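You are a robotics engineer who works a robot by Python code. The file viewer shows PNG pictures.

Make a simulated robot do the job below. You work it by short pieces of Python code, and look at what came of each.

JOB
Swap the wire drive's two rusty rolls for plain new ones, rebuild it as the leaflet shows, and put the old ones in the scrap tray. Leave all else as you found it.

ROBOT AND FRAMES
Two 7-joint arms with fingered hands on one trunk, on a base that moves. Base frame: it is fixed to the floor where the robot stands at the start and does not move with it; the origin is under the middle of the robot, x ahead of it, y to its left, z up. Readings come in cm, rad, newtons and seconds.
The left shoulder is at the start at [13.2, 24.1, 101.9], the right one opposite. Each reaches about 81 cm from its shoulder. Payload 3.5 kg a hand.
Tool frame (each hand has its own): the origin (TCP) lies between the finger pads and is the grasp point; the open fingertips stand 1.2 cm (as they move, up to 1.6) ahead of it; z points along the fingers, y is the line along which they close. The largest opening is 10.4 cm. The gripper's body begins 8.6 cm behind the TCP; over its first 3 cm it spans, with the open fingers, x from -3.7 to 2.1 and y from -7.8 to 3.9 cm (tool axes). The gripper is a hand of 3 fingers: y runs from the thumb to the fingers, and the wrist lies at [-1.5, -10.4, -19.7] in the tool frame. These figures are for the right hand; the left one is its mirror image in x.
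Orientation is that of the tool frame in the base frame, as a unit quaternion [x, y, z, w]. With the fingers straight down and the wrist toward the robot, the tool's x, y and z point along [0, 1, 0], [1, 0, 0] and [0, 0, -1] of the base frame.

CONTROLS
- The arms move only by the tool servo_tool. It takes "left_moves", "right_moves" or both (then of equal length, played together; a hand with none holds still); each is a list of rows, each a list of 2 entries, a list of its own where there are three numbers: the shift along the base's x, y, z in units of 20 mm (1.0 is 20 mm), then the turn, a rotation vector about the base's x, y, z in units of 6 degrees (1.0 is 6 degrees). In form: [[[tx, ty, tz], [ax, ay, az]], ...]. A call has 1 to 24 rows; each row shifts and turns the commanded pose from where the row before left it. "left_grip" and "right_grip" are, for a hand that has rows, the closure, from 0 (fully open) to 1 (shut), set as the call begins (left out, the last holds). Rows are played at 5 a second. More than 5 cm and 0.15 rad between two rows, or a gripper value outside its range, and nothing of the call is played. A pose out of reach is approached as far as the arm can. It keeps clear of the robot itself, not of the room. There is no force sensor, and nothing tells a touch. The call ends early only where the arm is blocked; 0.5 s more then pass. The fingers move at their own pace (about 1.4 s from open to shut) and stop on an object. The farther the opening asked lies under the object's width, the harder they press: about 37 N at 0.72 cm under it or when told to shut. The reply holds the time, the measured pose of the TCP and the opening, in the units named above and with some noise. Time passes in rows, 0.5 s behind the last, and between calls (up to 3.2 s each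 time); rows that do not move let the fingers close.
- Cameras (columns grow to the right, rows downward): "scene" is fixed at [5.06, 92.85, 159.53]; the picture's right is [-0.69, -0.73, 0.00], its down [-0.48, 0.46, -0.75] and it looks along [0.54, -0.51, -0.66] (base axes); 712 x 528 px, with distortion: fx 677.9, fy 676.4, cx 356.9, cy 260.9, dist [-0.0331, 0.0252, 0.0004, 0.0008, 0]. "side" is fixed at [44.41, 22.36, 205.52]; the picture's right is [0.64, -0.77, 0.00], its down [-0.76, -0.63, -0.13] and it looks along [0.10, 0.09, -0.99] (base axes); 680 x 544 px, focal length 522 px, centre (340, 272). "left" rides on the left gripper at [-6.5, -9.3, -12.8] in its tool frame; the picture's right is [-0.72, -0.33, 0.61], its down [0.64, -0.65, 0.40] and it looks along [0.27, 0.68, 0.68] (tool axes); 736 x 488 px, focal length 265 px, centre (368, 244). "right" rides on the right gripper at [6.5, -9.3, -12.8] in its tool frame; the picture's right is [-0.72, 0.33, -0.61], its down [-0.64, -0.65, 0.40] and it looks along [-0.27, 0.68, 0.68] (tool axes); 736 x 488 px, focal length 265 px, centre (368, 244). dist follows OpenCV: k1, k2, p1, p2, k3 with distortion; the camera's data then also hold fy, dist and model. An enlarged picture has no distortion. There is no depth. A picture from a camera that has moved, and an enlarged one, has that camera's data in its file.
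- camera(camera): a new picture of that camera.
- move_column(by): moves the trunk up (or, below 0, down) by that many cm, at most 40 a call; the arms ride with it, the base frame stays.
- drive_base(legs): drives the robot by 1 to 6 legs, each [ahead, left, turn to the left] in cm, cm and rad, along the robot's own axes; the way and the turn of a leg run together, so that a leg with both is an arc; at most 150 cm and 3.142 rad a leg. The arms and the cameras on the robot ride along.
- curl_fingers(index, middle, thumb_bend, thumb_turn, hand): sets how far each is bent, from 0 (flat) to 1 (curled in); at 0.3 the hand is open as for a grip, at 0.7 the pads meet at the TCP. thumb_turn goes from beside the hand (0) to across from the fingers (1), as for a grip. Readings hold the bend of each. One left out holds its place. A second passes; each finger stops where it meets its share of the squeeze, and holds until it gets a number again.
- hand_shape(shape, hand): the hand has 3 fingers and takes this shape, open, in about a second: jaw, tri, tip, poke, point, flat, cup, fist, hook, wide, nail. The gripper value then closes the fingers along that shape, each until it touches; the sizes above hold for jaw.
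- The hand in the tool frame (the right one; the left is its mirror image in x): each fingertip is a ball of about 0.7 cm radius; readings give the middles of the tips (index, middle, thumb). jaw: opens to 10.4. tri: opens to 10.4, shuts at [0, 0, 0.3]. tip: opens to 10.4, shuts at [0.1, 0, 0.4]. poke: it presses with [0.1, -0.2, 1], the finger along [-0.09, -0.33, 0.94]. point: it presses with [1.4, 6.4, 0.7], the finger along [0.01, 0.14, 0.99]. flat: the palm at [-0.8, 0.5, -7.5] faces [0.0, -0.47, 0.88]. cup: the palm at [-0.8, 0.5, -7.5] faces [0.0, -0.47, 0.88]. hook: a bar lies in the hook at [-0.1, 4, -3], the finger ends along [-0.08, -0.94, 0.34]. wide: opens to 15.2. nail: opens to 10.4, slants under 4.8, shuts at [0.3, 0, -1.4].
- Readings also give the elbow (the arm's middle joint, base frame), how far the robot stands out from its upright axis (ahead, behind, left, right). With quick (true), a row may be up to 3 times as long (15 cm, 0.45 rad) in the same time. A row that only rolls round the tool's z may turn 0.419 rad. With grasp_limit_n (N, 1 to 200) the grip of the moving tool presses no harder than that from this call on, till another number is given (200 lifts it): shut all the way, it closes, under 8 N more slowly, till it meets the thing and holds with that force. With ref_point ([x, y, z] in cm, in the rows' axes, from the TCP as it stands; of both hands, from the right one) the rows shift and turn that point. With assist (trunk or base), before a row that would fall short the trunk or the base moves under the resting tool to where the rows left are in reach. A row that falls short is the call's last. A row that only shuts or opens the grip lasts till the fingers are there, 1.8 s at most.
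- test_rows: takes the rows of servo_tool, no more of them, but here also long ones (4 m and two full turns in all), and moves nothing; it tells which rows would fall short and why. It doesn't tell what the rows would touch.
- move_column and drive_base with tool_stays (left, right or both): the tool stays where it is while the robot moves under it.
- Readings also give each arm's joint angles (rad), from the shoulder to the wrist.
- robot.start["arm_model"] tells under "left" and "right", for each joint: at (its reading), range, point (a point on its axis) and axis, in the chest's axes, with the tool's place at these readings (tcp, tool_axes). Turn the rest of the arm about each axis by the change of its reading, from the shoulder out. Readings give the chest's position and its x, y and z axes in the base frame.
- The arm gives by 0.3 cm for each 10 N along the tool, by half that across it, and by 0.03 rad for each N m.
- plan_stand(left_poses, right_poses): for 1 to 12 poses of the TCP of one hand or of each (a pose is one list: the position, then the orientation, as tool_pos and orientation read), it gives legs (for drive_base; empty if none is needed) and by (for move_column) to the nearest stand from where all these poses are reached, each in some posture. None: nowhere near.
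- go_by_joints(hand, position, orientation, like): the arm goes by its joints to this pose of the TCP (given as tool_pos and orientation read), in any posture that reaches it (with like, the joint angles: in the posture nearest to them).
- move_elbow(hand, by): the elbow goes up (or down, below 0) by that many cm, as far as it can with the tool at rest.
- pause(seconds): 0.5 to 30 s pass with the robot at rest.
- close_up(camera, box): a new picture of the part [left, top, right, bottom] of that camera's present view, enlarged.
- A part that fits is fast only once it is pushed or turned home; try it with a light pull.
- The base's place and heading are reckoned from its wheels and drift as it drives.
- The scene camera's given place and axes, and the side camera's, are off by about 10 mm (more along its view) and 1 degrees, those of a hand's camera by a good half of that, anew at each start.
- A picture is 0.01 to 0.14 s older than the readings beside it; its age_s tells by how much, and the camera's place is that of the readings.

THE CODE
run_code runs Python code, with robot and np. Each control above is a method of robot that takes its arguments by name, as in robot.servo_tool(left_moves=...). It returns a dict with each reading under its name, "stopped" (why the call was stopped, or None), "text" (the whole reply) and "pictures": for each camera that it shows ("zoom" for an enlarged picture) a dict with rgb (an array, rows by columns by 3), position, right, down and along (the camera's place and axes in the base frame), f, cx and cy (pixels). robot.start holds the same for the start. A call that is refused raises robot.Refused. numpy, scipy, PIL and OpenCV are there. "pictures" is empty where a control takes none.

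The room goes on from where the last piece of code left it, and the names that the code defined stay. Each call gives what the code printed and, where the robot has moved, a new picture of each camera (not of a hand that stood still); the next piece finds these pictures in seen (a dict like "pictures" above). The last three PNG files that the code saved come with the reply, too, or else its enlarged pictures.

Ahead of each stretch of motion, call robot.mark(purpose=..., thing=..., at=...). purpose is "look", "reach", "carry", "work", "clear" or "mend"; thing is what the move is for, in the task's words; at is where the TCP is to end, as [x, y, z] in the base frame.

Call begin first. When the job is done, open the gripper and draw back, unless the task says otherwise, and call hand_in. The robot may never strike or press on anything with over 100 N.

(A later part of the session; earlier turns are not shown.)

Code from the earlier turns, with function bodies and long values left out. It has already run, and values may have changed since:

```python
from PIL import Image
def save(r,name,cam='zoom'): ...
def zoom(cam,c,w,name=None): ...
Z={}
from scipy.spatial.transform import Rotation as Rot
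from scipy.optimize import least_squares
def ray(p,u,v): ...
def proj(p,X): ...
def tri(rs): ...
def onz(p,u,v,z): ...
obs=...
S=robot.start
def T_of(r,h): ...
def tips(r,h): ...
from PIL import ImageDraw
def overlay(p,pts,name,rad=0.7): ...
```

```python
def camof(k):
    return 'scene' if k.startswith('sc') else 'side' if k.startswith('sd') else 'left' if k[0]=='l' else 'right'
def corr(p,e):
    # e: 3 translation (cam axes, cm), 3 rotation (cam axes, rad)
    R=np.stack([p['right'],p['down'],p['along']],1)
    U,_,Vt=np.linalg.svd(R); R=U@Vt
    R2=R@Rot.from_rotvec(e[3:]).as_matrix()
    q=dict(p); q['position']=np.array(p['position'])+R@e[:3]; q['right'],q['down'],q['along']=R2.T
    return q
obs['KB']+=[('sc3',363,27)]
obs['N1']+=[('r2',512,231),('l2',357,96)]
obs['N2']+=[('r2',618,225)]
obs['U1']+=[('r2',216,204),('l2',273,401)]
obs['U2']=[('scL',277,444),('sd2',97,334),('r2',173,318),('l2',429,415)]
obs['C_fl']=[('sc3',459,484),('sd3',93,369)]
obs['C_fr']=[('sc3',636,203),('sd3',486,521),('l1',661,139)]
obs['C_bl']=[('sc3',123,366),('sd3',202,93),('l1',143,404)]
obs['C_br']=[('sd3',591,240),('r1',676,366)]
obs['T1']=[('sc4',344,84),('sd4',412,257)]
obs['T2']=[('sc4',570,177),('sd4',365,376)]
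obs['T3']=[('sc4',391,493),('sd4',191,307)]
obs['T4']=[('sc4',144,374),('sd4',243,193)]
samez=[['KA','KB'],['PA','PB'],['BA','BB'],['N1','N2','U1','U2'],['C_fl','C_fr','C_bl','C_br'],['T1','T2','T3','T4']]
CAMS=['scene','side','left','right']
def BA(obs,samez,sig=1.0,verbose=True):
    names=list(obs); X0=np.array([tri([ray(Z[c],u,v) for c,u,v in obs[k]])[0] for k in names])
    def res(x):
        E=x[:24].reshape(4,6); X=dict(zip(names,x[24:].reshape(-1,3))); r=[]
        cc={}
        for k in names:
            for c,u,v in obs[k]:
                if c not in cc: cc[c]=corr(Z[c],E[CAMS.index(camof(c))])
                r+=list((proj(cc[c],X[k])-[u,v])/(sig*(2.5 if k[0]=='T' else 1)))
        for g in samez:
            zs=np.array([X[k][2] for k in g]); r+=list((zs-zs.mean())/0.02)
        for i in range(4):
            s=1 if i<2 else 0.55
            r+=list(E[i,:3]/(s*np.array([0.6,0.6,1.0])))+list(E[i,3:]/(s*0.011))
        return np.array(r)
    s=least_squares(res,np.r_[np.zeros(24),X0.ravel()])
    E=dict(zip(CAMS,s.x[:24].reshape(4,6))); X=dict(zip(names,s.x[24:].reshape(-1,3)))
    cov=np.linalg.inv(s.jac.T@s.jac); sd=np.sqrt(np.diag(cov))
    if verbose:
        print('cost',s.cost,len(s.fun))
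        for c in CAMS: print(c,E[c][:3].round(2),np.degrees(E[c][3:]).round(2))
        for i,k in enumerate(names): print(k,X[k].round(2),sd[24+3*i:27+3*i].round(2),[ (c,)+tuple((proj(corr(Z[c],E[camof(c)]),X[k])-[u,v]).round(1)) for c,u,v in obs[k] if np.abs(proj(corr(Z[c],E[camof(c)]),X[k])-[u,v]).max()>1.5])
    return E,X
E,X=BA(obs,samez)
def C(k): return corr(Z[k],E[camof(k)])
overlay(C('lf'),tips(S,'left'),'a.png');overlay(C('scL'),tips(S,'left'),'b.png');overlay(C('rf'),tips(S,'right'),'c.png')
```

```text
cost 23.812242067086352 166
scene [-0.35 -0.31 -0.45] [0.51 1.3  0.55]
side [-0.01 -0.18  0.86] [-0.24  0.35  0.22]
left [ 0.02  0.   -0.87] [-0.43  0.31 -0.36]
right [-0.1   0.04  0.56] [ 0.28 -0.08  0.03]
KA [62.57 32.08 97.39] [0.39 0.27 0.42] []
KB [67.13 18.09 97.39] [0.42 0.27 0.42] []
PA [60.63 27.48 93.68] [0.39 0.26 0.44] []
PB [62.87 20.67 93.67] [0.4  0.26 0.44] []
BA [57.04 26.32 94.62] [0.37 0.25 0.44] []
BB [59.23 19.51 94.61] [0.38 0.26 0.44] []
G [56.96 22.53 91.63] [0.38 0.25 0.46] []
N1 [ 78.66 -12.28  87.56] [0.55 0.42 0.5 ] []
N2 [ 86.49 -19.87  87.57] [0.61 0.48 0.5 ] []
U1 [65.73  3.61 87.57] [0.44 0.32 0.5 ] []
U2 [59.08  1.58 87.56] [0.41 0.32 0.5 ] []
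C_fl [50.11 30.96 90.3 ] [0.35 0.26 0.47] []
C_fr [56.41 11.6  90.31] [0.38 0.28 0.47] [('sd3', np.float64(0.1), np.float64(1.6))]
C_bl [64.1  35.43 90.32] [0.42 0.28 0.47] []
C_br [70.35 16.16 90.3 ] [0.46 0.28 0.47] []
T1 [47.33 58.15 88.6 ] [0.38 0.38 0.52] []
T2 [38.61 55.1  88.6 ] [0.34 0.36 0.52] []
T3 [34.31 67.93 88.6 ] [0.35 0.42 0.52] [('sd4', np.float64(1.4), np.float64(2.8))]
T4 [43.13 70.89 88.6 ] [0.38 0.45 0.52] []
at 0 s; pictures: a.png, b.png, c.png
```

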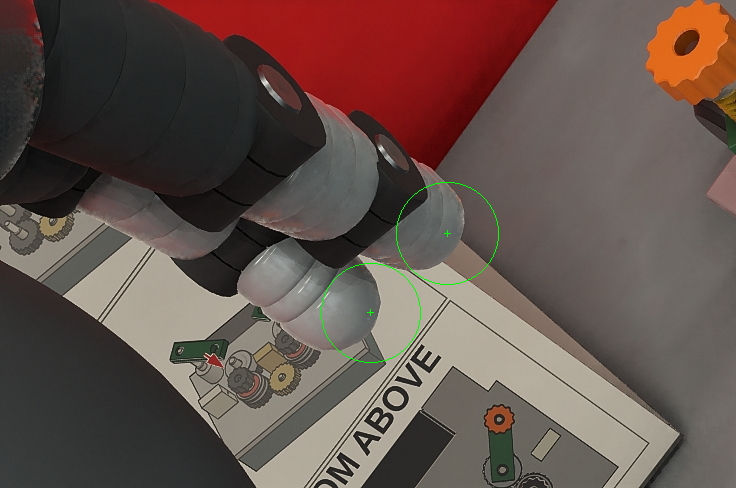

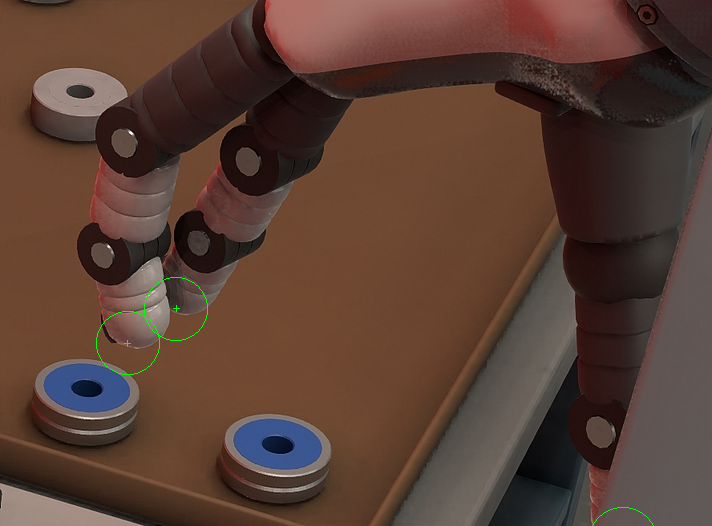

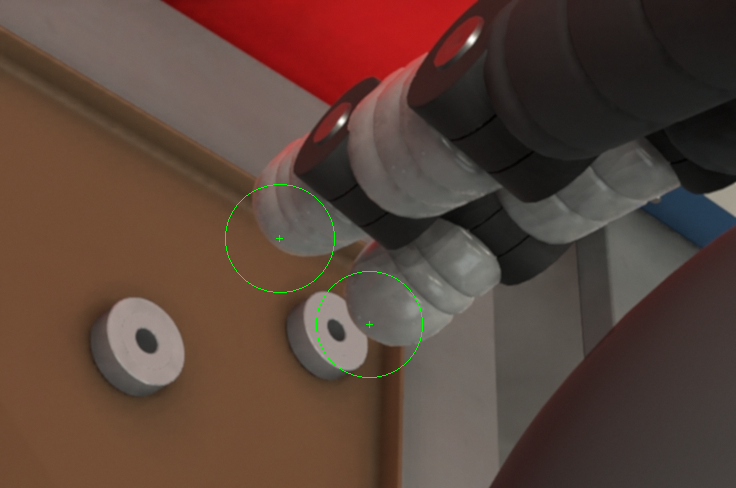

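```python
cen=np.mean([X[k] for k in ['C_fl','C_fr','C_bl','C_br']],0)
dl=(X['C_fl']-X['C_fr']+X['C_bl']-X['C_br']); th=np.arctan2(dl[1],dl[0])-np.pi/2
print(cen,np.degrees(th))
Rb=Rot.from_euler('z',th).as_matrix()
def toB(P): return (np.array(P)-cen)@Rb
def frB(p): return cen+Rb@np.array(p)
for k in X: print(k,toB(X[k]).round(2))
def T(*o):
    P,e=tri([ray(C(c),u,v) for c,u,v in o]); return toB(P).round(2),np.round(e,2)
print('whiteA top', T(('sc1',268,463),('sd1',52,232),('l1',211,421)) )
print('whiteA top', T(('sc1',318,393),('sd1',141,233),('l1',251,368)) )
print('whiteA top', T(('sc1',360,404),('sd1',131,262),('l1',275,381)) )
print('whiteA top', T(('sc1',311,473),('sd1',52,232),('l1',232,436)) )
print('whiteA top', T(('sc1',268,463),('sd1',63,202),('l1',211,421)) )
print('brass', T(('sc1',432,239),('sd1',341,307),('l1',352,229)) )
print('brass', T(('sc1',473,251),('sd1',331,339),('l1',374,237)) )
print('brass', T(('sc1',397,286),('sd1',278,285),('l1',321,270)) )
print('armA', T(('sc1',338,288),('sd1',269,242),('l1',288,280)))
print('armA', T(('sc1',371,334),('sd1',218,268),('l1',295,312)))
print('armA', T(('sc1',126,392),('l1',160,371)))
print('armB', T(('sc1',397,207),('sd1',379,283),('l1',341,202)))
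print('armB', T(('sc1',471,198),('sd1',399,338),('l1',390,187)))
print('armB', T(('sc1',325,66),('l1',335,88)))
for uv in [(101,244),(612,446),(663,276),(340,155)]:
    print('bench',toB(onz(corr(S['pictures']['side'],E['side']),*uv,86.1)).round(1))
for uv in [(151,168),(317,235)]:
    print('leaflet foot',toB(onz(corr(S['pictures']['side'],E['side']),*uv,86.1)).round(1))
for uv in [(470,241),(624,300),(584,423),(427,360)]:
    print('tray',toB(onz(corr(S['pictures']['side'],E['side']),*uv,87.5)).round(1))
Z['sc5']=zoom('scene',(380,225),60,'a.png')
Z['l3']=zoom('left',(425,200),123,'b.png')
```

```text
[60.24212075 23.53798341 90.30948776] 18.00284079540643
KA [4.86 7.4  7.08]
KB [ 4.87 -7.31  7.08]
PA [1.59 3.63 3.37]
PB [ 1.61 -3.53  3.36]
BA [-2.18  3.64  4.31]
BB [-2.21 -3.52  4.3 ]
G [-3.43  0.06  1.32]
N1 [  6.45 -39.76  -2.75]
N2 [ 11.55 -49.4   -2.74]
U1 [ -0.94 -20.65  -2.74]
U2 [ -7.89 -20.52  -2.75]
C_fl [-7.340e+00  1.019e+01 -1.000e-02]
C_fr [ -7.33 -10.17   0.  ]
C_bl [7.340e+00 1.012e+01 1.000e-02]
C_br [ 7.330e+00 -1.014e+01 -1.000e-02]
T1 [-1.59 36.91 -1.71]
T2 [-10.82  36.71  -1.71]
T3 [-10.94  50.24  -1.71]
T4 [-1.64 50.32 -1.71]
whiteA top (array([-0.25,  9.63,  3.36]), array([0.51, 0.65, 0.31]))
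whiteA top (array([0.28, 6.51, 3.1 ]), array([0.01, 0.01, 0.01]))
whiteA top (array([-0.9 ,  6.43,  2.95]), array([0.13, 0.09, 0.18]))
whiteA top (array([-0.88,  9.48,  2.92]), array([0.07, 0.04, 0.1 ]))
whiteA top (array([0.35, 9.5 , 2.97]), array([0.07, 0.04, 0.09]))
brass (array([ 0.35, -1.1 ,  3.11]), array([0.05, 0.04, 0.02]))
brass (array([-0.85, -1.15,  3.05]), array([0.06, 0.05, 0.06]))
brass (array([0.32, 1.24, 3.12]), array([0.05, 0.03, 0.08]))
armA (array([1.66, 2.13, 3.09]), array([0.03, 0.02, 0.02]))
armA (array([0.12, 3.45, 3.08]), array([0.06, 0.04, 0.09]))
armA (array([4.89, 8.63, 2.95]), array([0.03, 0.03]))
armB (array([ 1.73, -2.06,  3.14]), array([0.05, 0.05, 0.06]))
armB (array([ 0.1 , -3.45,  3.05]), array([0.01, 0.03, 0.04]))
armB (array([ 6.43, -7.45,  3.13]), array([0.06, 0.06]))
bench [-14.5  62.5  -4.2]
bench [-14.6 -60.9  -4.2]
bench [ 25.7 -60.5  -4.2]
bench [25.5 19.1 -4.2]
leaflet foot [ 6.3 59.2 -4.2]
leaflet foot [ 5.6 17.  -4.2]
tray [ 16.8 -16.2  -2.8]
tray [ 16.8 -53.1  -2.8]
tray [-12.2 -52.9  -2.8]
tray [-11.9 -16.3  -2.8]
at 0 s; pictures: a.png, b.png
```

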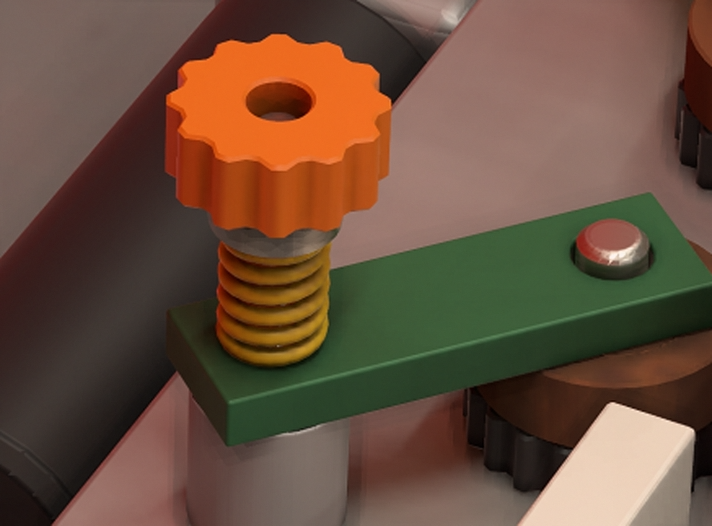

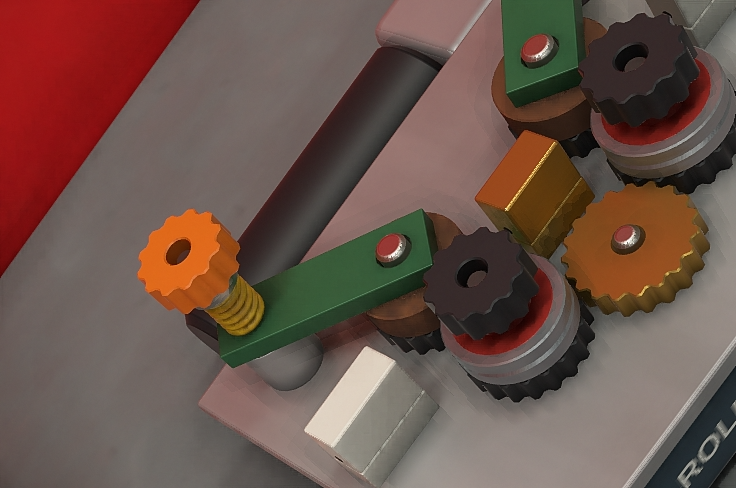

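```python
R0=Rot.from_quat([np.sqrt(.5),np.sqrt(.5),0,0])
def ori(psi_deg,pitch=0,roll=0):
    # psi relative to the bench normal; pitch>0: fingers swing forward (toward tool y)
    return Rot.from_euler('z',th+np.radians(psi_deg))*Rot.from_euler('y',-np.radians(pitch))*Rot.from_euler('x',np.radians(roll))*R0
def pose(pb,psi): return list(np.round(frB(pb),2))+list(np.round(ori(psi).as_quat(),4))
LP=[pose([4.86,7.4,6.5],-41),pose([4.86,7.4,13],-41),pose([3.5,5.9,3],-41),pose([1.6,3.6,2.2],-81),pose([1.6,-3.55,2.2],-81),pose([-6.2,43.6,-2],0),pose([-5,18,-3],-41),pose([-8,28,-3],-41)]
RP=[pose([4.86,-7.3,6.5],41),pose([4.86,-7.3,13],41),pose([3.5,-5.9,3],41),pose([1.6,3.6,2.2],81),pose([1.6,-3.55,2.2],81),pose([6.45,-39.8,-3],30),pose([11.5,-49.4,-3],30),pose([5,-24,-3],41)]
r=robot.plan_stand(left_poses=LP,right_poses=RP); print(r['text'])
for i,p in enumerate(LP): print('L',i,robot.plan_stand(left_poses=[p])['text'][:200])
for i,p in enumerate(RP): print('R',i,robot.plan_stand(right_poses=[p])['text'][:200])
```

```text
legs: [[15.0, 0.0, 0.0], [0.0, 0.0, 0.524]]
by: 0.0
L 0 legs: []
by: 0.0
L 1 legs: [[7.5, 0.0, 0.0]]
by: 0.0
L 2 legs: []
by: 0.0
L 3 legs: []
by: -10.0
L 4 legs: [[7.5, 0.0, 0.0]]
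by: 0.0
L 5 legs: []
by: 0.0
L 6 legs: []
by: 0.0
L 7 legs: []
by: 0.0
R 0 legs: [[15.0, 7.5, 0.0]]
by: 0.0
R 1 legs: [[15.0, 15.0, 0.0]]
by: 0.0
R 2 legs: [[7.5, 15.0, 0.0]]
by: 0.0
R 3 legs: [[15.0, 15.0, 0.0]]
by: 0.0
R 4 legs: [[15.0, 15.0, 0.0]]
by: 0.0
R 5 legs: [[15.0, 0.0, 0.0]]
by: 0.0
R 6 legs: [[22.5, 0.0, 0.0]]
by: 0.0
R 7 legs: [[15.0, 0.0, 0.0]]
by: 0.0
at 0 s; pictures: scene, side
```

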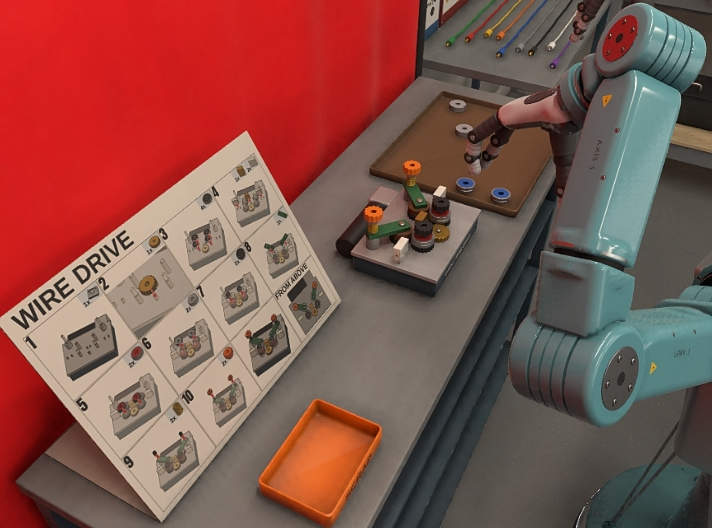

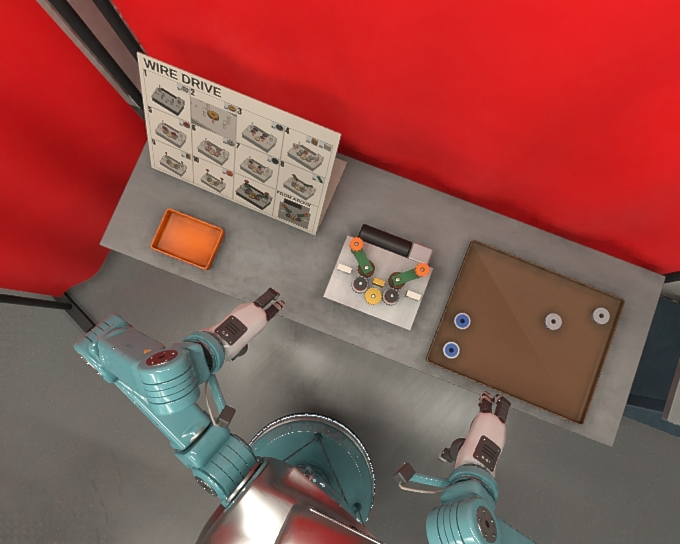

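```python
AM=robot.start['arm_model']
def fk(h,q):
    m=AM[h]; R=np.eye(3); t=np.zeros(3); pts=[]
    for i in range(7):
        a=np.array(m['axis'][i]); a=a/np.linalg.norm(a); p=np.array(m['point'][i])
        pts.append(R@p+t)
        Ri=Rot.from_rotvec(a*(q[i]-m['at'][i])).as_matrix()
        t=t+R@(p-Ri@p); R=R@Ri
    return R@np.array(m['tcp'])+t, R@np.array(m['tool_axes']).T, np.array(pts)
def ik(h,P,Rm,q0,w=0.3):
    rg=np.array(AM[h]['range']); mid=rg.mean(1); half=(rg[:,1]-rg[:,0])/2
    def f(q):
        p,R,_=fk(h,q)
        return np.r_[(p-P)*3,Rot.from_matrix(R@Rm.T).as_rotvec()*60,w*((q-mid)/half)**3]
    s=least_squares(f,np.clip(q0,rg[:,0]+1e-3,rg[:,1]-1e-3),bounds=(rg[:,0],rg[:,1]),max_nfev=60)
    q=s.x; p,R,pts=fk(h,q)
    return q,np.linalg.norm(s.fun[:6])/3,np.min(np.minimum(q-rg[:,0],rg[:,1]-q)),pts
def evalstand(back,lat,cx,cz,pitch,verbose=False):
    Rc=Rb@Rot.from_euler('y',pitch).as_matrix(); pc=frB([-back+cx,lat,0]); pc[2]=cz
    out=[]
    for h,PP in (('left',LP),('right',RP)):
        q0=np.array([1.8,0.7,-1.3,1.6,1.6,-1.2,0.8]) if h=='left' else np.array([1.8,0.7,-1.3,1.6,-1.6,1.2,-0.8])
        for p in PP:
            q,e,m,pts=ik(h,Rc.T@(np.array(p[:3])-pc),Rc.T@Rot.from_quat(p[3:]).as_matrix(),q0)
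            out.append(round(m if e<0.1 else -e,2))
            if verbose: print(h,q.round(2),round(e,2),'elbow',toB(pc+Rc@pts[3]).round(0))
    return out
import time; t0=time.time()
for back in (52,46):
    for cx,cz,pitch in ((11.3,102.5,.32),(8,115,.2),(3,125,.1),(0,135,0)):
        print(back,cz,np.array(evalstand(back,-2,cx,cz,pitch)))
print(time.time()-t0)
print(robot.test_rows(left_moves=[[[0,0,-5],[0,0,0]]])['text'])
```

```text
52 102.5 [ 0.69  0.59  0.59  0.71  0.75  0.36  0.16  0.18  0.42  0.35  0.52 -3.33
 -4.37 -2.93 -7.25  0.03]
52 115 [ 0.71  0.75  0.66  0.84  0.77  0.46  0.31  0.31  0.44  0.37  0.56 -3.76
 -4.48 -2.52 -6.58  0.  ]
52 125 [ 0.94  0.91  0.92  0.79  0.61  0.76  0.66  0.65  0.31  0.27  0.44 -5.
 -5.19 -3.3  -2.02 -1.12]
52 135 [ 0.79  0.85  0.74  0.53  0.25  1.15  1.07  1.05  0.08  0.14  0.18 -2.66
 -1.89 -4.83 -6.7  -2.77]
46 102.5 [ 0.45  0.57  0.35  0.53  0.63  0.21 -1.07 -0.15  0.49  0.53  0.41 -0.69
 -1.8  -2.31 -6.68  0.16]
46 115 [ 0.45  0.49  0.4   0.61  0.71  0.29  0.08  0.11  0.49  0.53  0.45 -1.48
 -2.39 -1.62 -5.65  0.16]
46 125 [ 0.7   0.67  0.7   0.94  0.75  0.57  0.43  0.44  0.58  0.52  0.66 -2.73
 -3.03 -1.79 -5.86  0.1 ]
46 135 [ 0.94  0.89  0.89  0.77  0.59  0.93  0.82  0.82  0.53  0.5   0.6  -3.76
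 -0.66  0.   -3.11 -0.58]
21.74491047859192
every row is in reach
left fingertips at the last pose, as now bent (base frame): [[43.1, 33.8, 105.1], [43.2, 35.5, 105.0], [31.4, 34.4, 105.2]]
at 0 s; pictures: scene, side
```

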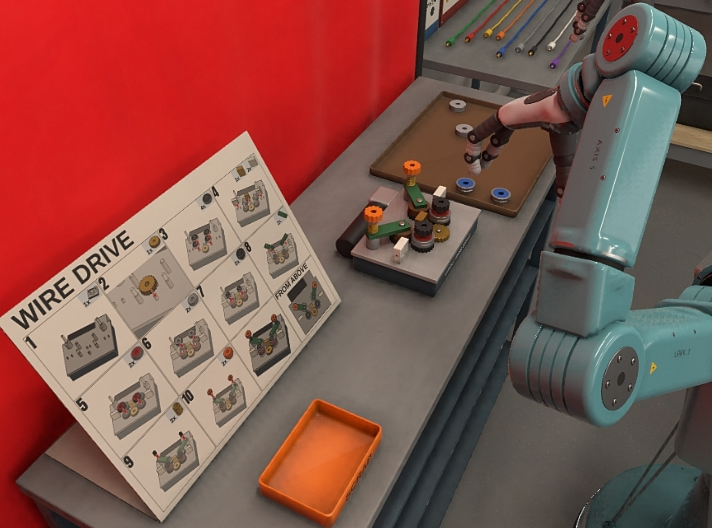

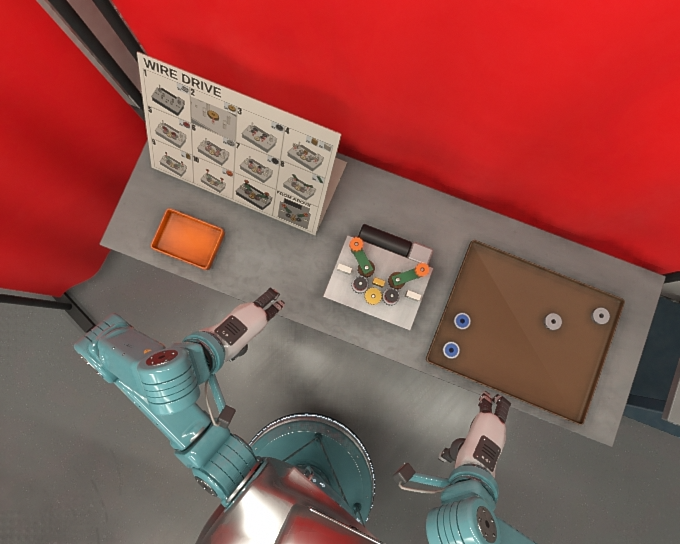

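```python
Rc=Rb@Rot.from_euler('y',0.1).as_matrix(); pc=frB([-48+3,-2,0]); pc[2]=125
rng=np.random.default_rng(0)
for h,p in (('left',LP[3]),('right',RP[4]),('right',RP[6]),('right',RP[0])):
    rg=np.array(AM[h]['range']); sols=[]
    for i in range(12):
        q,e,m,pts=ik(h,Rc.T@(np.array(p[:3])-pc),Rc.T@Rot.from_quat(p[3:]).as_matrix(),rng.uniform(rg[:,0],rg[:,1]))
        if e<0.2 and not any(np.abs(q-s).max()<0.1 for s in sols):
            sols.append(q); print(h,q.round(2),round(m,2),toB(pc+Rc@pts[3]).round(0))
    print()
```

```text
left [ 1.79  0.42 -2.19  1.47 -0.8   0.49  2.25] 0.37 [-15.  32.  36.]
left [ 1.26  0.52 -1.36  1.47 -1.57  0.97  2.53] 0.47 [-18.  35.  24.]
left [ 0.94  0.37 -0.83  1.47  1.23 -1.32 -0.68] 0.68 [-20.  31.  17.]

right [ 1.06  0.34 -1.04  1.42  1.3  -1.18 -0.58] 0.74 [-18. -34.  19.]
right [ 1.16  0.39 -1.2   1.42  1.4  -1.08 -0.56] 0.79 [-17. -35.  21.]
right [ 1.61  0.39 -1.91  1.42 -1.18  0.63  2.52] 0.48 [-14. -35.  32.]

right [1.39 0.34 1.93 0.45 2.14 1.16 1.53] 0.41 [-17. -39.  26.]
right [ 1.06  0.61 -0.24  0.45 -2.01  1.13  2.  ] 0.41 [-21. -43.  22.]
right [ 1.16  0.72 -0.96  0.45 -1.37  0.98  2.02] 0.41 [-21. -44.  24.]
right [ 1.19  0.74 -1.11  0.45 -1.24  0.95  2.01] 0.41 [-21. -44.  25.]
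right [ 1.37  0.34  1.84  0.45 -0.91 -1.18 -1.59] 0.41 [-17. -39.  26.]
right [1.31 0.53 1.88 0.03 2.14 1.06 1.74] 0.0 [-20. -44.  25.]
right [ 1.1   0.68 -0.62  0.45  1.47 -1.05 -1.11] 0.41 [-21. -44.  23.]

right [ 1.31  0.53 -1.36  1.67  1.   -1.03  0.45] 0.84 [-17. -39.  25.]
right [ 1.67  0.52 -1.84  1.67 -1.99  0.74 -2.49] 0.51 [-15. -39.  34.]
right [ 0.73  0.06 -0.42  1.67 -2.67  1.57  3.  ] 0.0 [-23. -27.  12.]
at 0 s; pictures: none, as the robot has not moved
```

```python
rs=[robot.camera(camera='left') for i in range(6)]
print(rs[0].keys()); print(rs[0]['text'])
for r in rs:
    print(r.get('left_tool_pos'),r.get('left_orientation'),r['pictures']['left']['position'],r['pictures']['left']['along'])
for back,lat in ((48,-5),(50,-5)):
  for cx,cz,pitch in ((8,118,.2),(3,122,.1),(0,122,0)):
    Rc=Rb@Rot.from_euler('y',pitch).as_matrix(); pc=frB([-back+cx,lat,0]); pc[2]=cz
    out=[]
    for h,PP in (('left',LP),('right',RP)):
        for p in PP:
            q,e,m,pts=ik(h,Rc.T@(np.array(p[:3])-pc),Rc.T@Rot.from_quat(p[3:]).as_matrix(),np.array([1.2,0.5,-1.2,1.5,1.2,-1.2,0.2]))
            out.append(round(m if e<0.1 else -e,2))
    print(back,cz,np.array(out))
```

```text
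dict_keys(['stopped', 'text', 'taken', 'pictures'])
taken
None None [ 28.13  27.88 128.38] [ 0.6843  0.2668 -0.6787]
None None [ 28.13  27.88 128.38] [ 0.6843  0.2668 -0.6787]
None None [ 28.13  27.88 128.38] [ 0.6843  0.2668 -0.6787]
None None [ 28.13  27.88 128.38] [ 0.6843  0.2668 -0.6787]
None None [ 28.13  27.88 128.38] [ 0.6843  0.2668 -0.6787]
None None [ 28.13  27.88 128.38] [ 0.6843  0.2668 -0.6787]
48 118 [0.51 0.53 0.47 0.69 0.76 0.46 0.21 0.28 0.62 0.63 0.6  0.62 0.81 0.76
 0.96 0.58]
48 122 [0.76 0.74 0.73 0.89 0.81 0.66 0.47 0.5  0.85 0.84 0.82 0.52 0.73 1.05
 0.79 0.87]
48 122 [0.91 0.89 0.88 0.86 0.74 0.77 0.59 0.61 0.8  0.81 0.77 0.45 0.66 1.08
 0.35 1.03]
50 118 [0.6  0.62 0.56 0.79 0.86 0.52 0.29 0.34 0.71 0.72 0.68 0.59 0.8  0.84
 0.94 0.67]
50 122 [0.86 0.84 0.82 0.87 0.76 0.73 0.54 0.57 0.82 0.82 0.79 0.48 0.69 1.09
 0.56 0.97]
50 122 [ 0.95  0.89  0.98  0.84  0.68  0.84  0.67  0.69  0.75  0.77  0.73  0.39
  0.61  1.06 -1.02  1.05]
at 0 s; pictures: none, as the robot has not moved
```

```python
def show(r,keys=('stopped','t','left_tool_pos','left_orientation','left_grip_width','left_joint angles','right_tool_pos','right_orientation','right_grip_width','right_joint angles','robot x, y, heading','chest position')):
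    for k in keys:
        if k in r: print(k,':',r[k])
robot.mark(purpose='reach',thing='wire drive',at=[62.0,16.5,117.8])
r=robot.drive_base(legs=[[16.2,1.1,0.312]]); print(r['text'])
if r['stopped'] is None:
    r=robot.move_column(by=20,tool_stays='both'); print(r['text'])
last=r
```

```text
t: 1.9
left_tool_pos: [41.07, 47.49, 115.43]
left_orientation: [0.592, 0.806, 0.0, 0.0]
left_grip_width: 10.36
left_shape: jaw
left_bend: [0.3, 0.3, 0.3, 0.97]
left_fingertips: [[-0.53, 5.85, 0.27], [1.13, 5.88, 0.43], [0.01, -5.91, 0.16]]
left_joint angles: [2.96, 1.229, -1.436, 1.929, 1.916, -2.011, 0.787]
left_elbow: [18.66, 58.29, 113.21]
right_tool_pos: [61.6, 15.42, 117.87]
right_orientation: [0.591, 0.806, 0.0, 0.0]
right_grip_width: 10.37
right_shape: jaw
right_bend: [0.3, 0.3, 0.3, 0.97]
right_fingertips: [[0.64, 5.82, 0.27], [-1.11, 5.89, 0.37], [0.11, -5.93, 0.17]]
right_joint angles: [2.578, 0.19, -1.141, 1.45, -1.581, 2.009, -1.874]
right_elbow: [58.01, -11.83, 121.87]
trunk travel left (down, up): [-11.9, 63.5]
robot x, y, heading: [15.9, 3.74, 0.303]
stands out: [54.9, 24.0, 58.2, 34.3]
chest position: [26.44, 6.89, 102.54]
chest axes: [[0.9054, 0.2847, -0.3149], [-0.2999, 0.954, 0.0001], [0.3004, 0.0944, 0.9491]]
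t: 5.4
left_tool_pos: [40.95, 47.48, 115.36]
left_orientation: [0.592, 0.806, 0.0, 0.0]
left_grip_width: 10.36
left_shape: jaw
left_bend: [0.3, 0.3, 0.3, 0.97]
left_fingertips: [[-0.53, 5.85, 0.27], [1.13, 5.88, 0.43], [0.01, -5.91, 0.16]]
left_joint angles: [2.503, 1.557, -1.841, 2.372, 1.504, -1.503, 0.817]
left_elbow: [7.71, 57.84, 123.95]
right_tool_pos: [61.64, 15.43, 117.79]
right_orientation: [0.591, 0.806, 0.0, 0.0]
right_grip_width: 10.37
right_shape: jaw
right_bend: [0.3, 0.3, 0.3, 0.97]
right_fingertips: [[0.64, 5.82, 0.27], [-1.11, 5.89, 0.37], [0.11, -5.93, 0.17]]
right_joint angles: [2.023, 0.337, -1.436, 1.836, -1.843, 1.674, -1.677]
right_elbow: [57.2, -16.37, 132.47]
trunk travel left (down, up): [-31.9, 43.5]
robot x, y, heading: [15.93, 3.75, 0.303]
stands out: [55.0, 24.0, 60.7, 36.9]
chest position: [19.6, 4.71, 122.47]
chest axes: [[0.9478, 0.2983, -0.1126], [-0.3002, 0.9539, 0.0], [0.1074, 0.0338, 0.9936]]
at 5 s; pictures: scene, right, left, side
```

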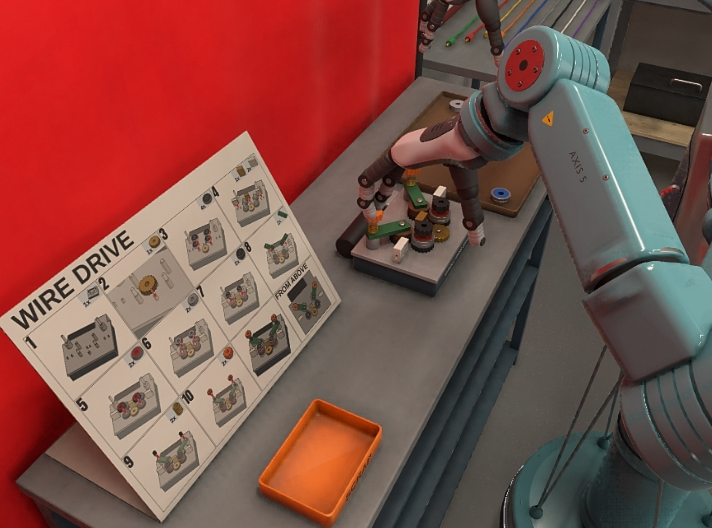

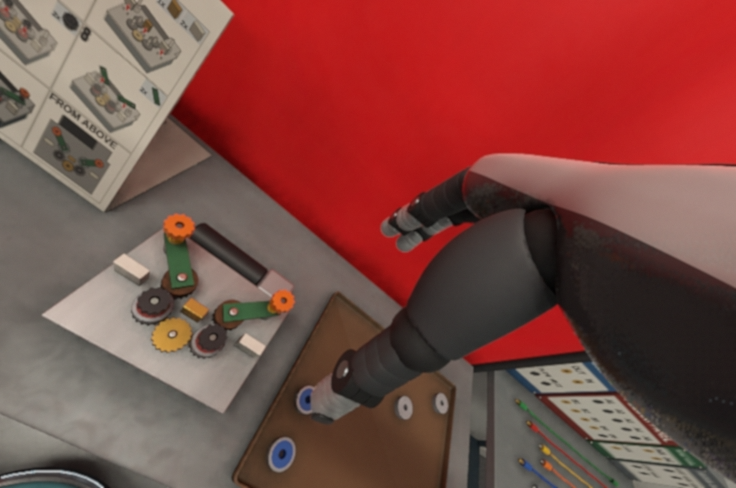

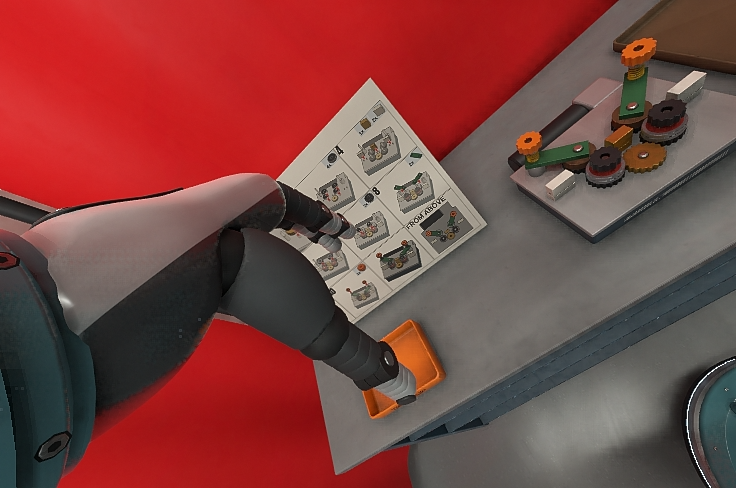

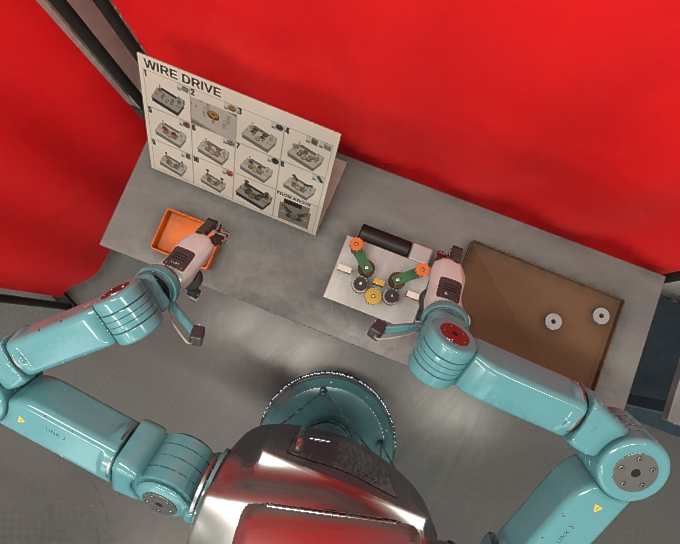

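```python
RD={}   # readings per picture
def grab(key,cam,c,w,name=None,rd=None):
    Z[key]=zoom(cam,c,w,name); RD[key]=rd or last; return Z[key]
grab('l10','left',(612,130),240,'a.png')
grab('r10','right',(185,305),300,'b.png')
grab('r11','right',(360,420),200,'c.png')
print(Z['l10']['position'],Z['r10']['position'])
```

```text
[ 34.19  38.69 128.36] [ 50.95  18.8  130.63]
at 5 s; pictures: a.png, b.png, c.png
```

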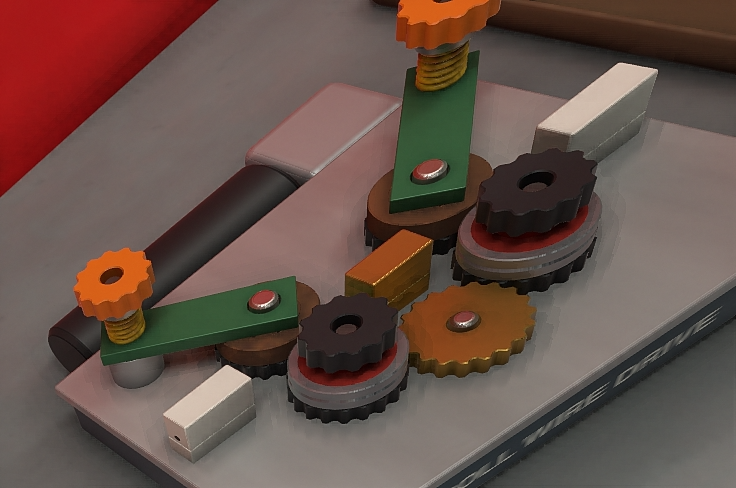

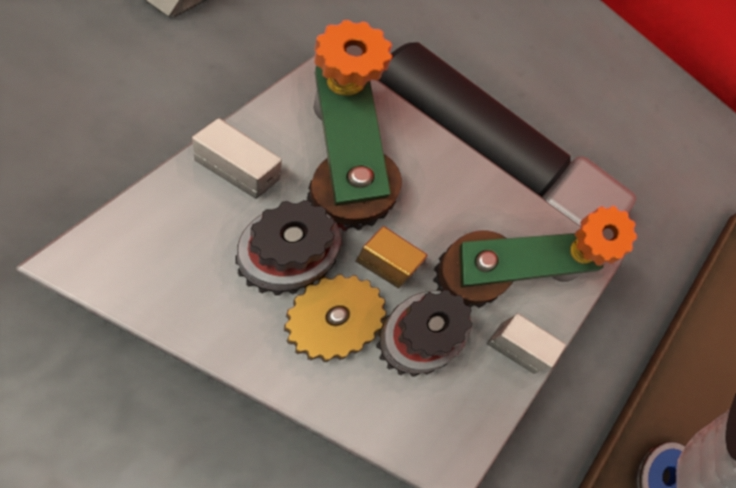

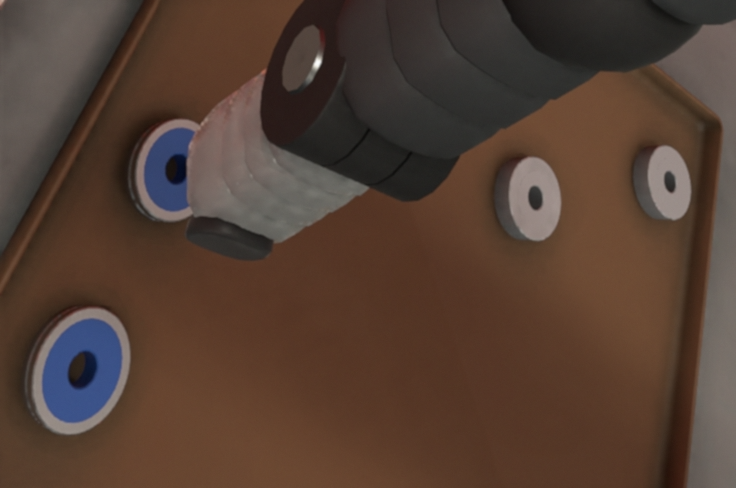

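```python
def chest(r): return np.array(r['chest position']),np.array(r['chest axes']).T
pc,Rc=chest(last)
def ikw(h,P,Rr,q0): return ik(h,Rc.T@(np.array(P)-pc),Rc.T@Rr.as_matrix(),np.array(q0))
Pw=frB([-1,-16,19]); Ow=ori(30,25)
q,e,m,pts=ikw('right',Pw,Ow,[1.3,0.5,-1.3,1.6,1.0,-1.0,0.5]); print(q.round(2),e,m,toB(pc+Rc@pts[3]).round(0))
qR=q
q0=np.array(last['right_joint angles'])
for s in np.linspace(0,1,11):
    p,R,pts=fk('right',q0+(q-q0)*s)
    print(toB(pc+Rc@p).round(0),'cam',toB(pc+Rc@(p+R@[6.5,-9.3,-12.8])).round(0),'z',(Rb.T@Rc@R[:,2]).round(2),'elbow',toB(pc+Rc@pts[3]).round(0))
for p in RP:
    q,e,m,pts=ikw('right',p[:3],Rot.from_quat(p[3:]),qR); print(q.round(2),round(e,2),round(m,2),toB(pc+Rc@pts[3]).round(0))
for p in LP:
    q,e,m,pts=ikw('left',p[:3],Rot.from_quat(p[3:]),last['left_joint angles']); print(q.round(2),round(e,2),round(m,2),toB(pc+Rc@pts[3]).round(0))
```

```text
[ 1.35  0.94 -1.18  2.37  0.67 -1.09  0.98] 0.0006786308160142852 0.14307893448648468 [-24. -52.  26.]
[-1. -8. 27.] cam [-10.  -2.  40.] z [ 0. -0. -1.] elbow [-15. -37.  42.]
[-7. -2. 26.] cam [-11.  -1.  42.] z [-0.28  0.39 -0.88] elbow [-15. -39.  40.]
[-12.   2.  28.] cam [-10.  -3.  44.] z [-0.48  0.7  -0.52] elbow [-15. -40.  38.]
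[-15.   5.  33.] cam [-8. -5. 45.] z [-0.48  0.88 -0.05] elbow [-16. -42.  36.]
[-15.   5.  39.] cam [-5. -9. 43.] z [-0.23  0.9   0.37] elbow [-16. -44.  35.]
[-11.   3.  43.] cam [ -4. -12.  39.] z [0.18 0.81 0.56] elbow [-17. -45.  33.]
[-6.  0. 43.] cam [ -4. -14.  34.] z [0.59 0.65 0.47] elbow [-18. -47.  31.]
[-1. -3. 40.] cam [ -7. -15.  30.] z [0.86 0.49 0.15] elbow [-19. -48.  30.]
[ 2. -7. 34.] cam [-11. -16.  28.] z [ 0.89  0.35 -0.28] elbow [-21. -50.  28.]
[  2. -12.  27.] cam [-14. -17.  27.] z [ 0.7   0.26 -0.66] elbow [-22. -51.  27.]
[ -1. -16.  19.] cam [-16. -17.  27.] z [ 0.37  0.21 -0.91] elbow [-24. -52.  26.]
[ 1.38  0.43 -1.36  1.66  1.   -1.1   0.51] 0.0 0.84 [-15. -40.  24.]
[ 1.57  0.45 -1.39  1.68  1.16 -1.14  0.54] 0.0 0.83 [-15. -40.  29.]
[ 1.29  0.4  -1.35  1.67  0.89 -1.09  0.55] 0.0 0.8 [-16. -39.  21.]
[ 1.31  0.11 -1.34  1.24  1.4  -1.02 -0.41] 0.0 0.51 [-14. -30.  22.]
[ 1.29  0.32 -1.31  1.42  1.45 -1.04 -0.45] 0.0 0.72 [-15. -37.  21.]
[ 0.96  1.01 -1.02  1.48  1.34 -0.81 -0.21] 0.0 1.04 [-28. -54.  21.]
[ 1.09  0.84 -0.93  0.86  1.62 -0.95 -0.79] 0.0 0.82 [-24. -51.  21.]
[ 0.98  0.77 -1.07  1.65  1.07 -0.93  0.03] 0.0 0.86 [-24. -49.  18.]
[ 1.37  0.77 -1.34  1.79  1.15 -1.01  0.34] 0.0 0.72 [-19.  37.  25.]
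[ 1.65  0.79 -1.5   1.81  1.33 -1.01  0.38] 0.0 0.7 [-19.  38.  31.]
[ 1.28  0.74 -1.35  1.82  1.03 -0.98  0.41] 0.0 0.7 [-20.  37.  23.]
[ 1.47  0.66 -1.58  1.57  1.77 -0.87 -0.63] 0.0 0.94 [-17.  35.  26.]
[ 1.4   0.47 -1.48  1.5   1.6  -0.92 -0.48] 0.0 0.87 [-15.  30.  24.]
[ 0.49  1.64 -0.93  1.85  1.07 -0.44  0.59] 0.0 0.66 [-40.  49.  32.]
[ 0.97  1.18 -1.28  2.06  1.   -0.74  0.26] 0.0 0.45 [-31.  45.  23.]
[ 0.51  1.44 -0.86  2.02  1.38 -0.59 -0.2 ] 0.0 0.49 [-38.  48.  27.]
at 5 s; pictures: none, as the robot has not moved
```

```python
CAMT={}
for h in ('left','right'):
    p,R=T_of(S,h); c=S['pictures'][h]
    CAMT[h]=dict(position=R.T@(c['position']-p),right=R.T@c['right'],down=R.T@c['down'],along=R.T@c['along'])
    print(h,{k:v.round(3) for k,v in CAMT[h].items()})
def vcam(h,P,Rr):
    R=Rr.as_matrix(); c=CAMT[h]
    return dict(position=P+R@c['position'],right=R@c['right'],down=R@c['down'],along=R@c['along'],f=264.8,cx=368,cy=244)
for h,Pb,O,q0 in (('right',[5,-14,17],ori(30,22),qR),('right',[3,-12,16],ori(35,22),qR),('left',[2,15,16],ori(-30,22),last['left_joint angles']),('left',[1,16,16],ori(-25,20),last['left_joint angles'])):
    q,e,m,pts=ikw(h,frB(Pb),O,q0); c=vcam(h,frB(Pb),O)
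    print(h,q.round(2),round(m,2),{k:proj(c,X[k]).round(0) for k in ['KA','KB','PA','PB','BA','BB','G']})
```

```text
left {'position': array([ -6.448,  -9.308, -12.958]), 'right': array([-0.719, -0.326,  0.614]), 'down': array([ 0.642, -0.651,  0.405]), 'along': array([0.268, 0.685, 0.677])}
right {'position': array([  6.56,  -9.43, -12.88]), 'right': array([-0.72 ,  0.327, -0.612]), 'down': array([-0.641, -0.652,  0.405]), 'along': array([-0.267,  0.684,  0.679])}
right [ 1.34  0.77 -1.19  2.09  0.71 -1.05  0.84] 0.42 {'KA': array([162., 167.]), 'KB': array([237., 295.]), 'PA': array([120., 223.]), 'PB': array([155., 291.]), 'BA': array([ 58., 214.]), 'BB': array([ 94., 297.]), 'G': array([ 37., 282.])}
right [ 1.3   0.75 -1.17  2.13  0.71 -1.03  0.79] 0.39 {'KA': array([215., 182.]), 'KB': array([278., 302.]), 'PA': array([177., 232.]), 'PB': array([205., 296.]), 'BA': array([130., 223.]), 'BB': array([158., 298.]), 'G': array([109., 282.])}
left [ 1.43  1.25 -1.34  2.22  0.9  -0.72  0.72] 0.29 {'KA': array([473., 273.]), 'KB': array([544., 159.]), 'PA': array([546., 270.]), 'PB': array([579., 209.]), 'BA': array([592., 270.]), 'BB': array([628., 199.]), 'G': array([644., 258.])}
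left [ 1.41  1.26 -1.3   2.28  0.85 -0.84  0.82] 0.23 {'KA': array([475., 259.]), 'KB': array([556., 145.]), 'PA': array([547., 257.]), 'PB': array([587., 197.]), 'BA': array([592., 260.]), 'BB': array([637., 189.]), 'G': array([646., 249.])}
at 5 s; pictures: none, as the robot has not moved
```

```python
from scipy.spatial.transform import Slerp
CMD={h:(np.array(last[h+'_tool_pos']),Rot.from_quat(last[h+'_orientation'])) for h in ('left','right')}
LOG=[]
def plan(h,wps,v=3.5,w=0.13,n=None,blend=True,start=None):
    """wps: list of (P,Rot[,v]); smooth rows through the waypoints"""
    P0,O0=start or CMD[h]
    Ps=[P0]+[np.array(x[0],float) for x in wps]; Os=[O0]+[x[1] for x in wps]
    dur=[]
    for i in range(len(wps)):
        vv=wps[i][2] if len(wps[i])>2 else v
        dur.append(max(np.linalg.norm(Ps[i+1]-Ps[i])/vv,(Os[i+1]*Os[i].inv()).magnitude()/w,1e-3))
    ts=np.r_[0,np.cumsum(dur)]; N=n or max(1,int(np.ceil(ts[-1]-1e-6)))
    tt=np.linspace(0,ts[-1],N+1); sl=Slerp(ts,Rot.concatenate(Os)); PP=np.array(Ps)
    pos=np.stack([np.interp(tt,ts,PP[:,k]) for k in range(3)],1); oo=sl(np.clip(tt,0,ts[-1]))
    rows=[[list(map(float,(pos[i+1]-pos[i])/2)),list(map(float,np.degrees((oo[i+1]*oo[i].inv()).as_rotvec())/6))] for i in range(N)]
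    return rows,(Ps[-1],Os[-1])
ZR=[[0,0,0],[0,0,0]]
def brief(r,hs=('left','right')):
    if r['stopped']: print('STOPPED',r['stopped'])
    for h in hs:
        P,R=T_of(r,h); dP=P-CMD[h][0]; dO=np.degrees((Rot.from_matrix(R)*CMD[h][1].inv()).as_rotvec())
        print(h,'t',r['t'],'B',toB(P).round(2),'err',(dP@Rb).round(2),'deg',(dO@Rb).round(2),'w',r[h+'_grip_width'],'q',np.round(r[h+'_joint angles'],2))
def go(left=None,right=None,lg=None,rg=None,lim=None,v=3.5,w=0.13,pre=0,post=0,test=False,quiet=False):
    global last
    W={'left':left,'right':right}; rows={}; end={}
    for h in W:
        if W[h] is not None:
            if len(W[h])==0: rows[h],end[h]=[],CMD[h]
            else: rows[h],end[h]=plan(h,W[h],v,w)
    N=max(len(x) for x in rows.values())
    for h in rows: rows[h]=[ZR]*pre+rows[h]+[ZR]*(N-len(rows[h])+post)
    N=N+pre+post
    if test:
        for h in rows: print(h,N,robot.test_rows(**{h+'_moves':rows[h][:24]})['text'])
        return
    for i in range(0,N,24):
        kw={h+'_moves':rows[h][i:i+24] for h in rows}
        if lg is not None: kw['left_grip']=lg
        if rg is not None: kw['right_grip']=rg
        if lim is not None: kw['grasp_limit_n']=lim
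        r=robot.servo_tool(**kw); last=r; LOG.append({k:x for k,x in r.items() if k!='pictures'})
        if r['stopped']: print(r['text']); break
    for h in rows: CMD[h]=end[h]
    if not quiet: brief(r,list(rows))
    return r
Pw=frB([3,-12,16]); Ow=ori(35,22)
q,e,m,pts=ikw('right',Pw,Ow,qR)
robot.mark(purpose='reach',thing='right orange knob',at=list(map(float,Pw.round(1))))
r=robot.go_by_joints(hand='right',position=list(map(float,Pw)),orientation=list(map(float,Ow.as_quat())),like=list(map(float,q)))
last=r; CMD['right']=(Pw,Ow); brief(r,['right'])
Pl=frB([2,16,16]); Ol=ori(-30,22)
go(left=[(Pl,Ol)],test=True)
robot.mark(purpose='reach',thing='left orange knob',at=list(map(float,Pl.round(1))))
r=go(left=[(Pl,Ol)],lg=0.5); print(r['text'])
```

```text
right t 9.1 B [  2.99 -12.07  15.95] err [-0.01 -0.07 -0.05] deg [ 0.08  0.06 -0.19] w 10.37 q [ 1.25  0.74 -1.12  2.13  0.71 -1.05  0.76]
left 6 every row is in reach
left fingertips at the last pose, as now bent (base frame): [[62.5, 37.7, 108.3], [63.0, 39.3, 108.2], [52.0, 40.5, 104.0]]
left t 10.7 B [ 2.19 16.   16.15] err [ 0.19 -0.    0.15] deg [ 0.08  0.26 -0.17] w 5.05 q [ 2.02  1.25 -2.01  2.21  0.85 -0.55  0.88]
t: 10.7
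left_tool_pos: [57.38, 39.43, 106.46]
left_orientation: [0.764, 0.617, 0.118, 0.147]
left_grip_width: 5.05
left_shape: jaw
left_bend: [0.51, 0.5, 0.51, 1.0]
left_fingertips: [[-0.56, 3.23, 0.41], [1.09, 3.29, 0.37], [-0.05, -3.25, 0.24]]
left_joint angles: [2.021, 1.25, -2.014, 2.21, 0.852, -0.548, 0.881]
left_elbow: [17.26, 58.47, 125.09]
right_tool_pos: [66.77, 13.07, 106.32]
right_orientation: [0.312, 0.931, 0.18, 0.062]
right_grip_width: 10.37
right_shape: jaw
right_bend: [0.3, 0.3, 0.3, 0.97]
right_fingertips: [[0.64, 5.82, 0.27], [-1.11, 5.89, 0.37], [0.11, -5.93, 0.17]]
right_joint angles: [1.25, 0.737, -1.126, 2.128, 0.705, -1.049, 0.761]
right_elbow: [55.57, -28.07, 113.47]
left joints allow a turn about the tool's z of: [0.175, -2.269]
trunk travel left (down, up): [-31.9, 43.5]
robot x, y, heading: [15.94, 3.75, 0.303]
stands out: [58.1, 24.0, 58.8, 49.5]
chest position: [19.57, 4.82, 122.77]
chest axes: [[0.9479, 0.2983, -0.1115], [-0.3002, 0.9539, -0.0001], [0.1063, 0.0335, 0.9938]]
at 11 s; pictures: scene, right, left, side
```

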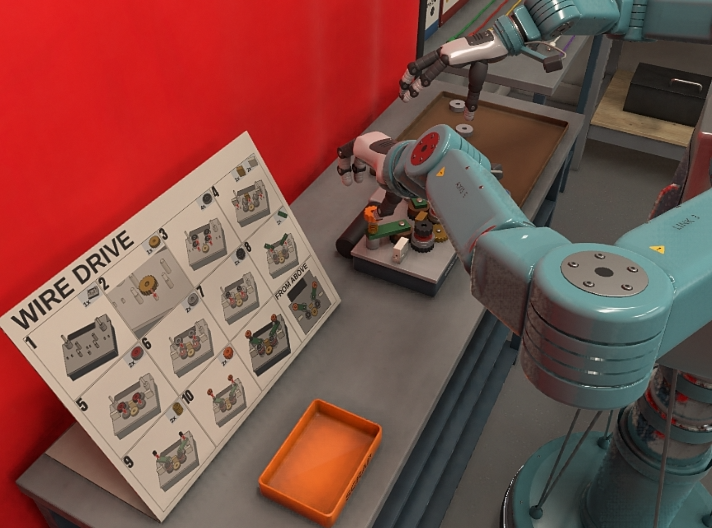

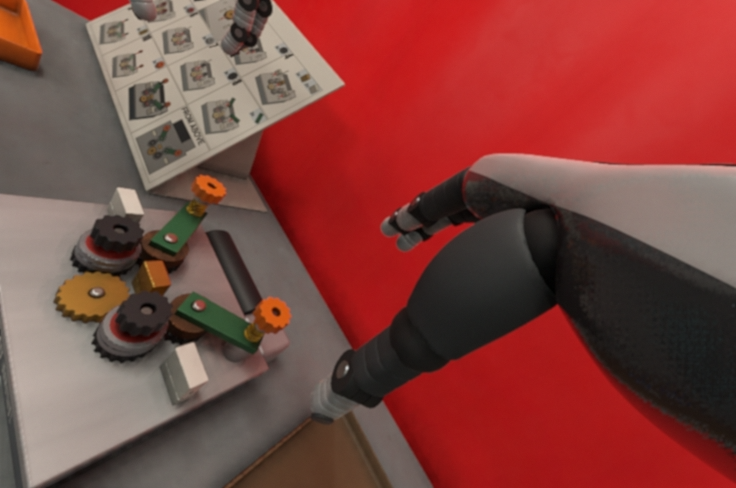

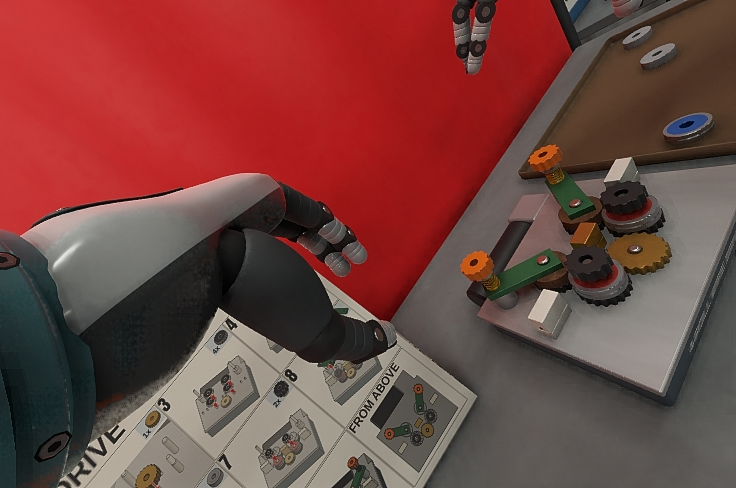

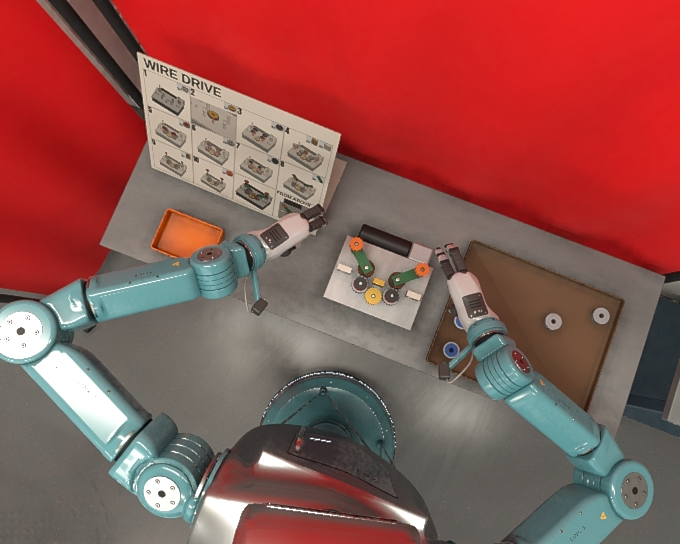

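```python
grab('l20','left',(575,240),280,'a.png')
grab('r20','right',(185,270),330,'b.png')
grab('l21','left',(660,85),200,'c.png')
for h in ('left','right'):
    p,R=T_of(last,h); c=Z[h[0]+'20']
    print(h,(R.T@(c['position']-p)).round(3),(R.T@c['along']).round(4),(R.T@c['right']).round(4),c['age_s'])
```

```text
Traceback (most recent call last):
  File "code22", line 4, in <module>
    grab('l21','left',(660,85),200,'c.png')
    ~~~~^^^^^^^^^^^^^^^^^^^^^^^^^^^^^^^^^^^
  File "code18", line 4, in grab
    Z[key]=zoom(cam,c,w,name); RD[key]=rd or last; return Z[key]
           ~~~~^^^^^^^^^^^^^^
  File "code4", line 5, in zoom
    r=robot.close_up(camera=cam,box=[c[0]-w/2,c[1]-h/2,c[0]+w/2,c[1]+h/2])
Refused: 760.0 is not a number from 0 to 736
at 11 s; pictures: a.png, b.png
```

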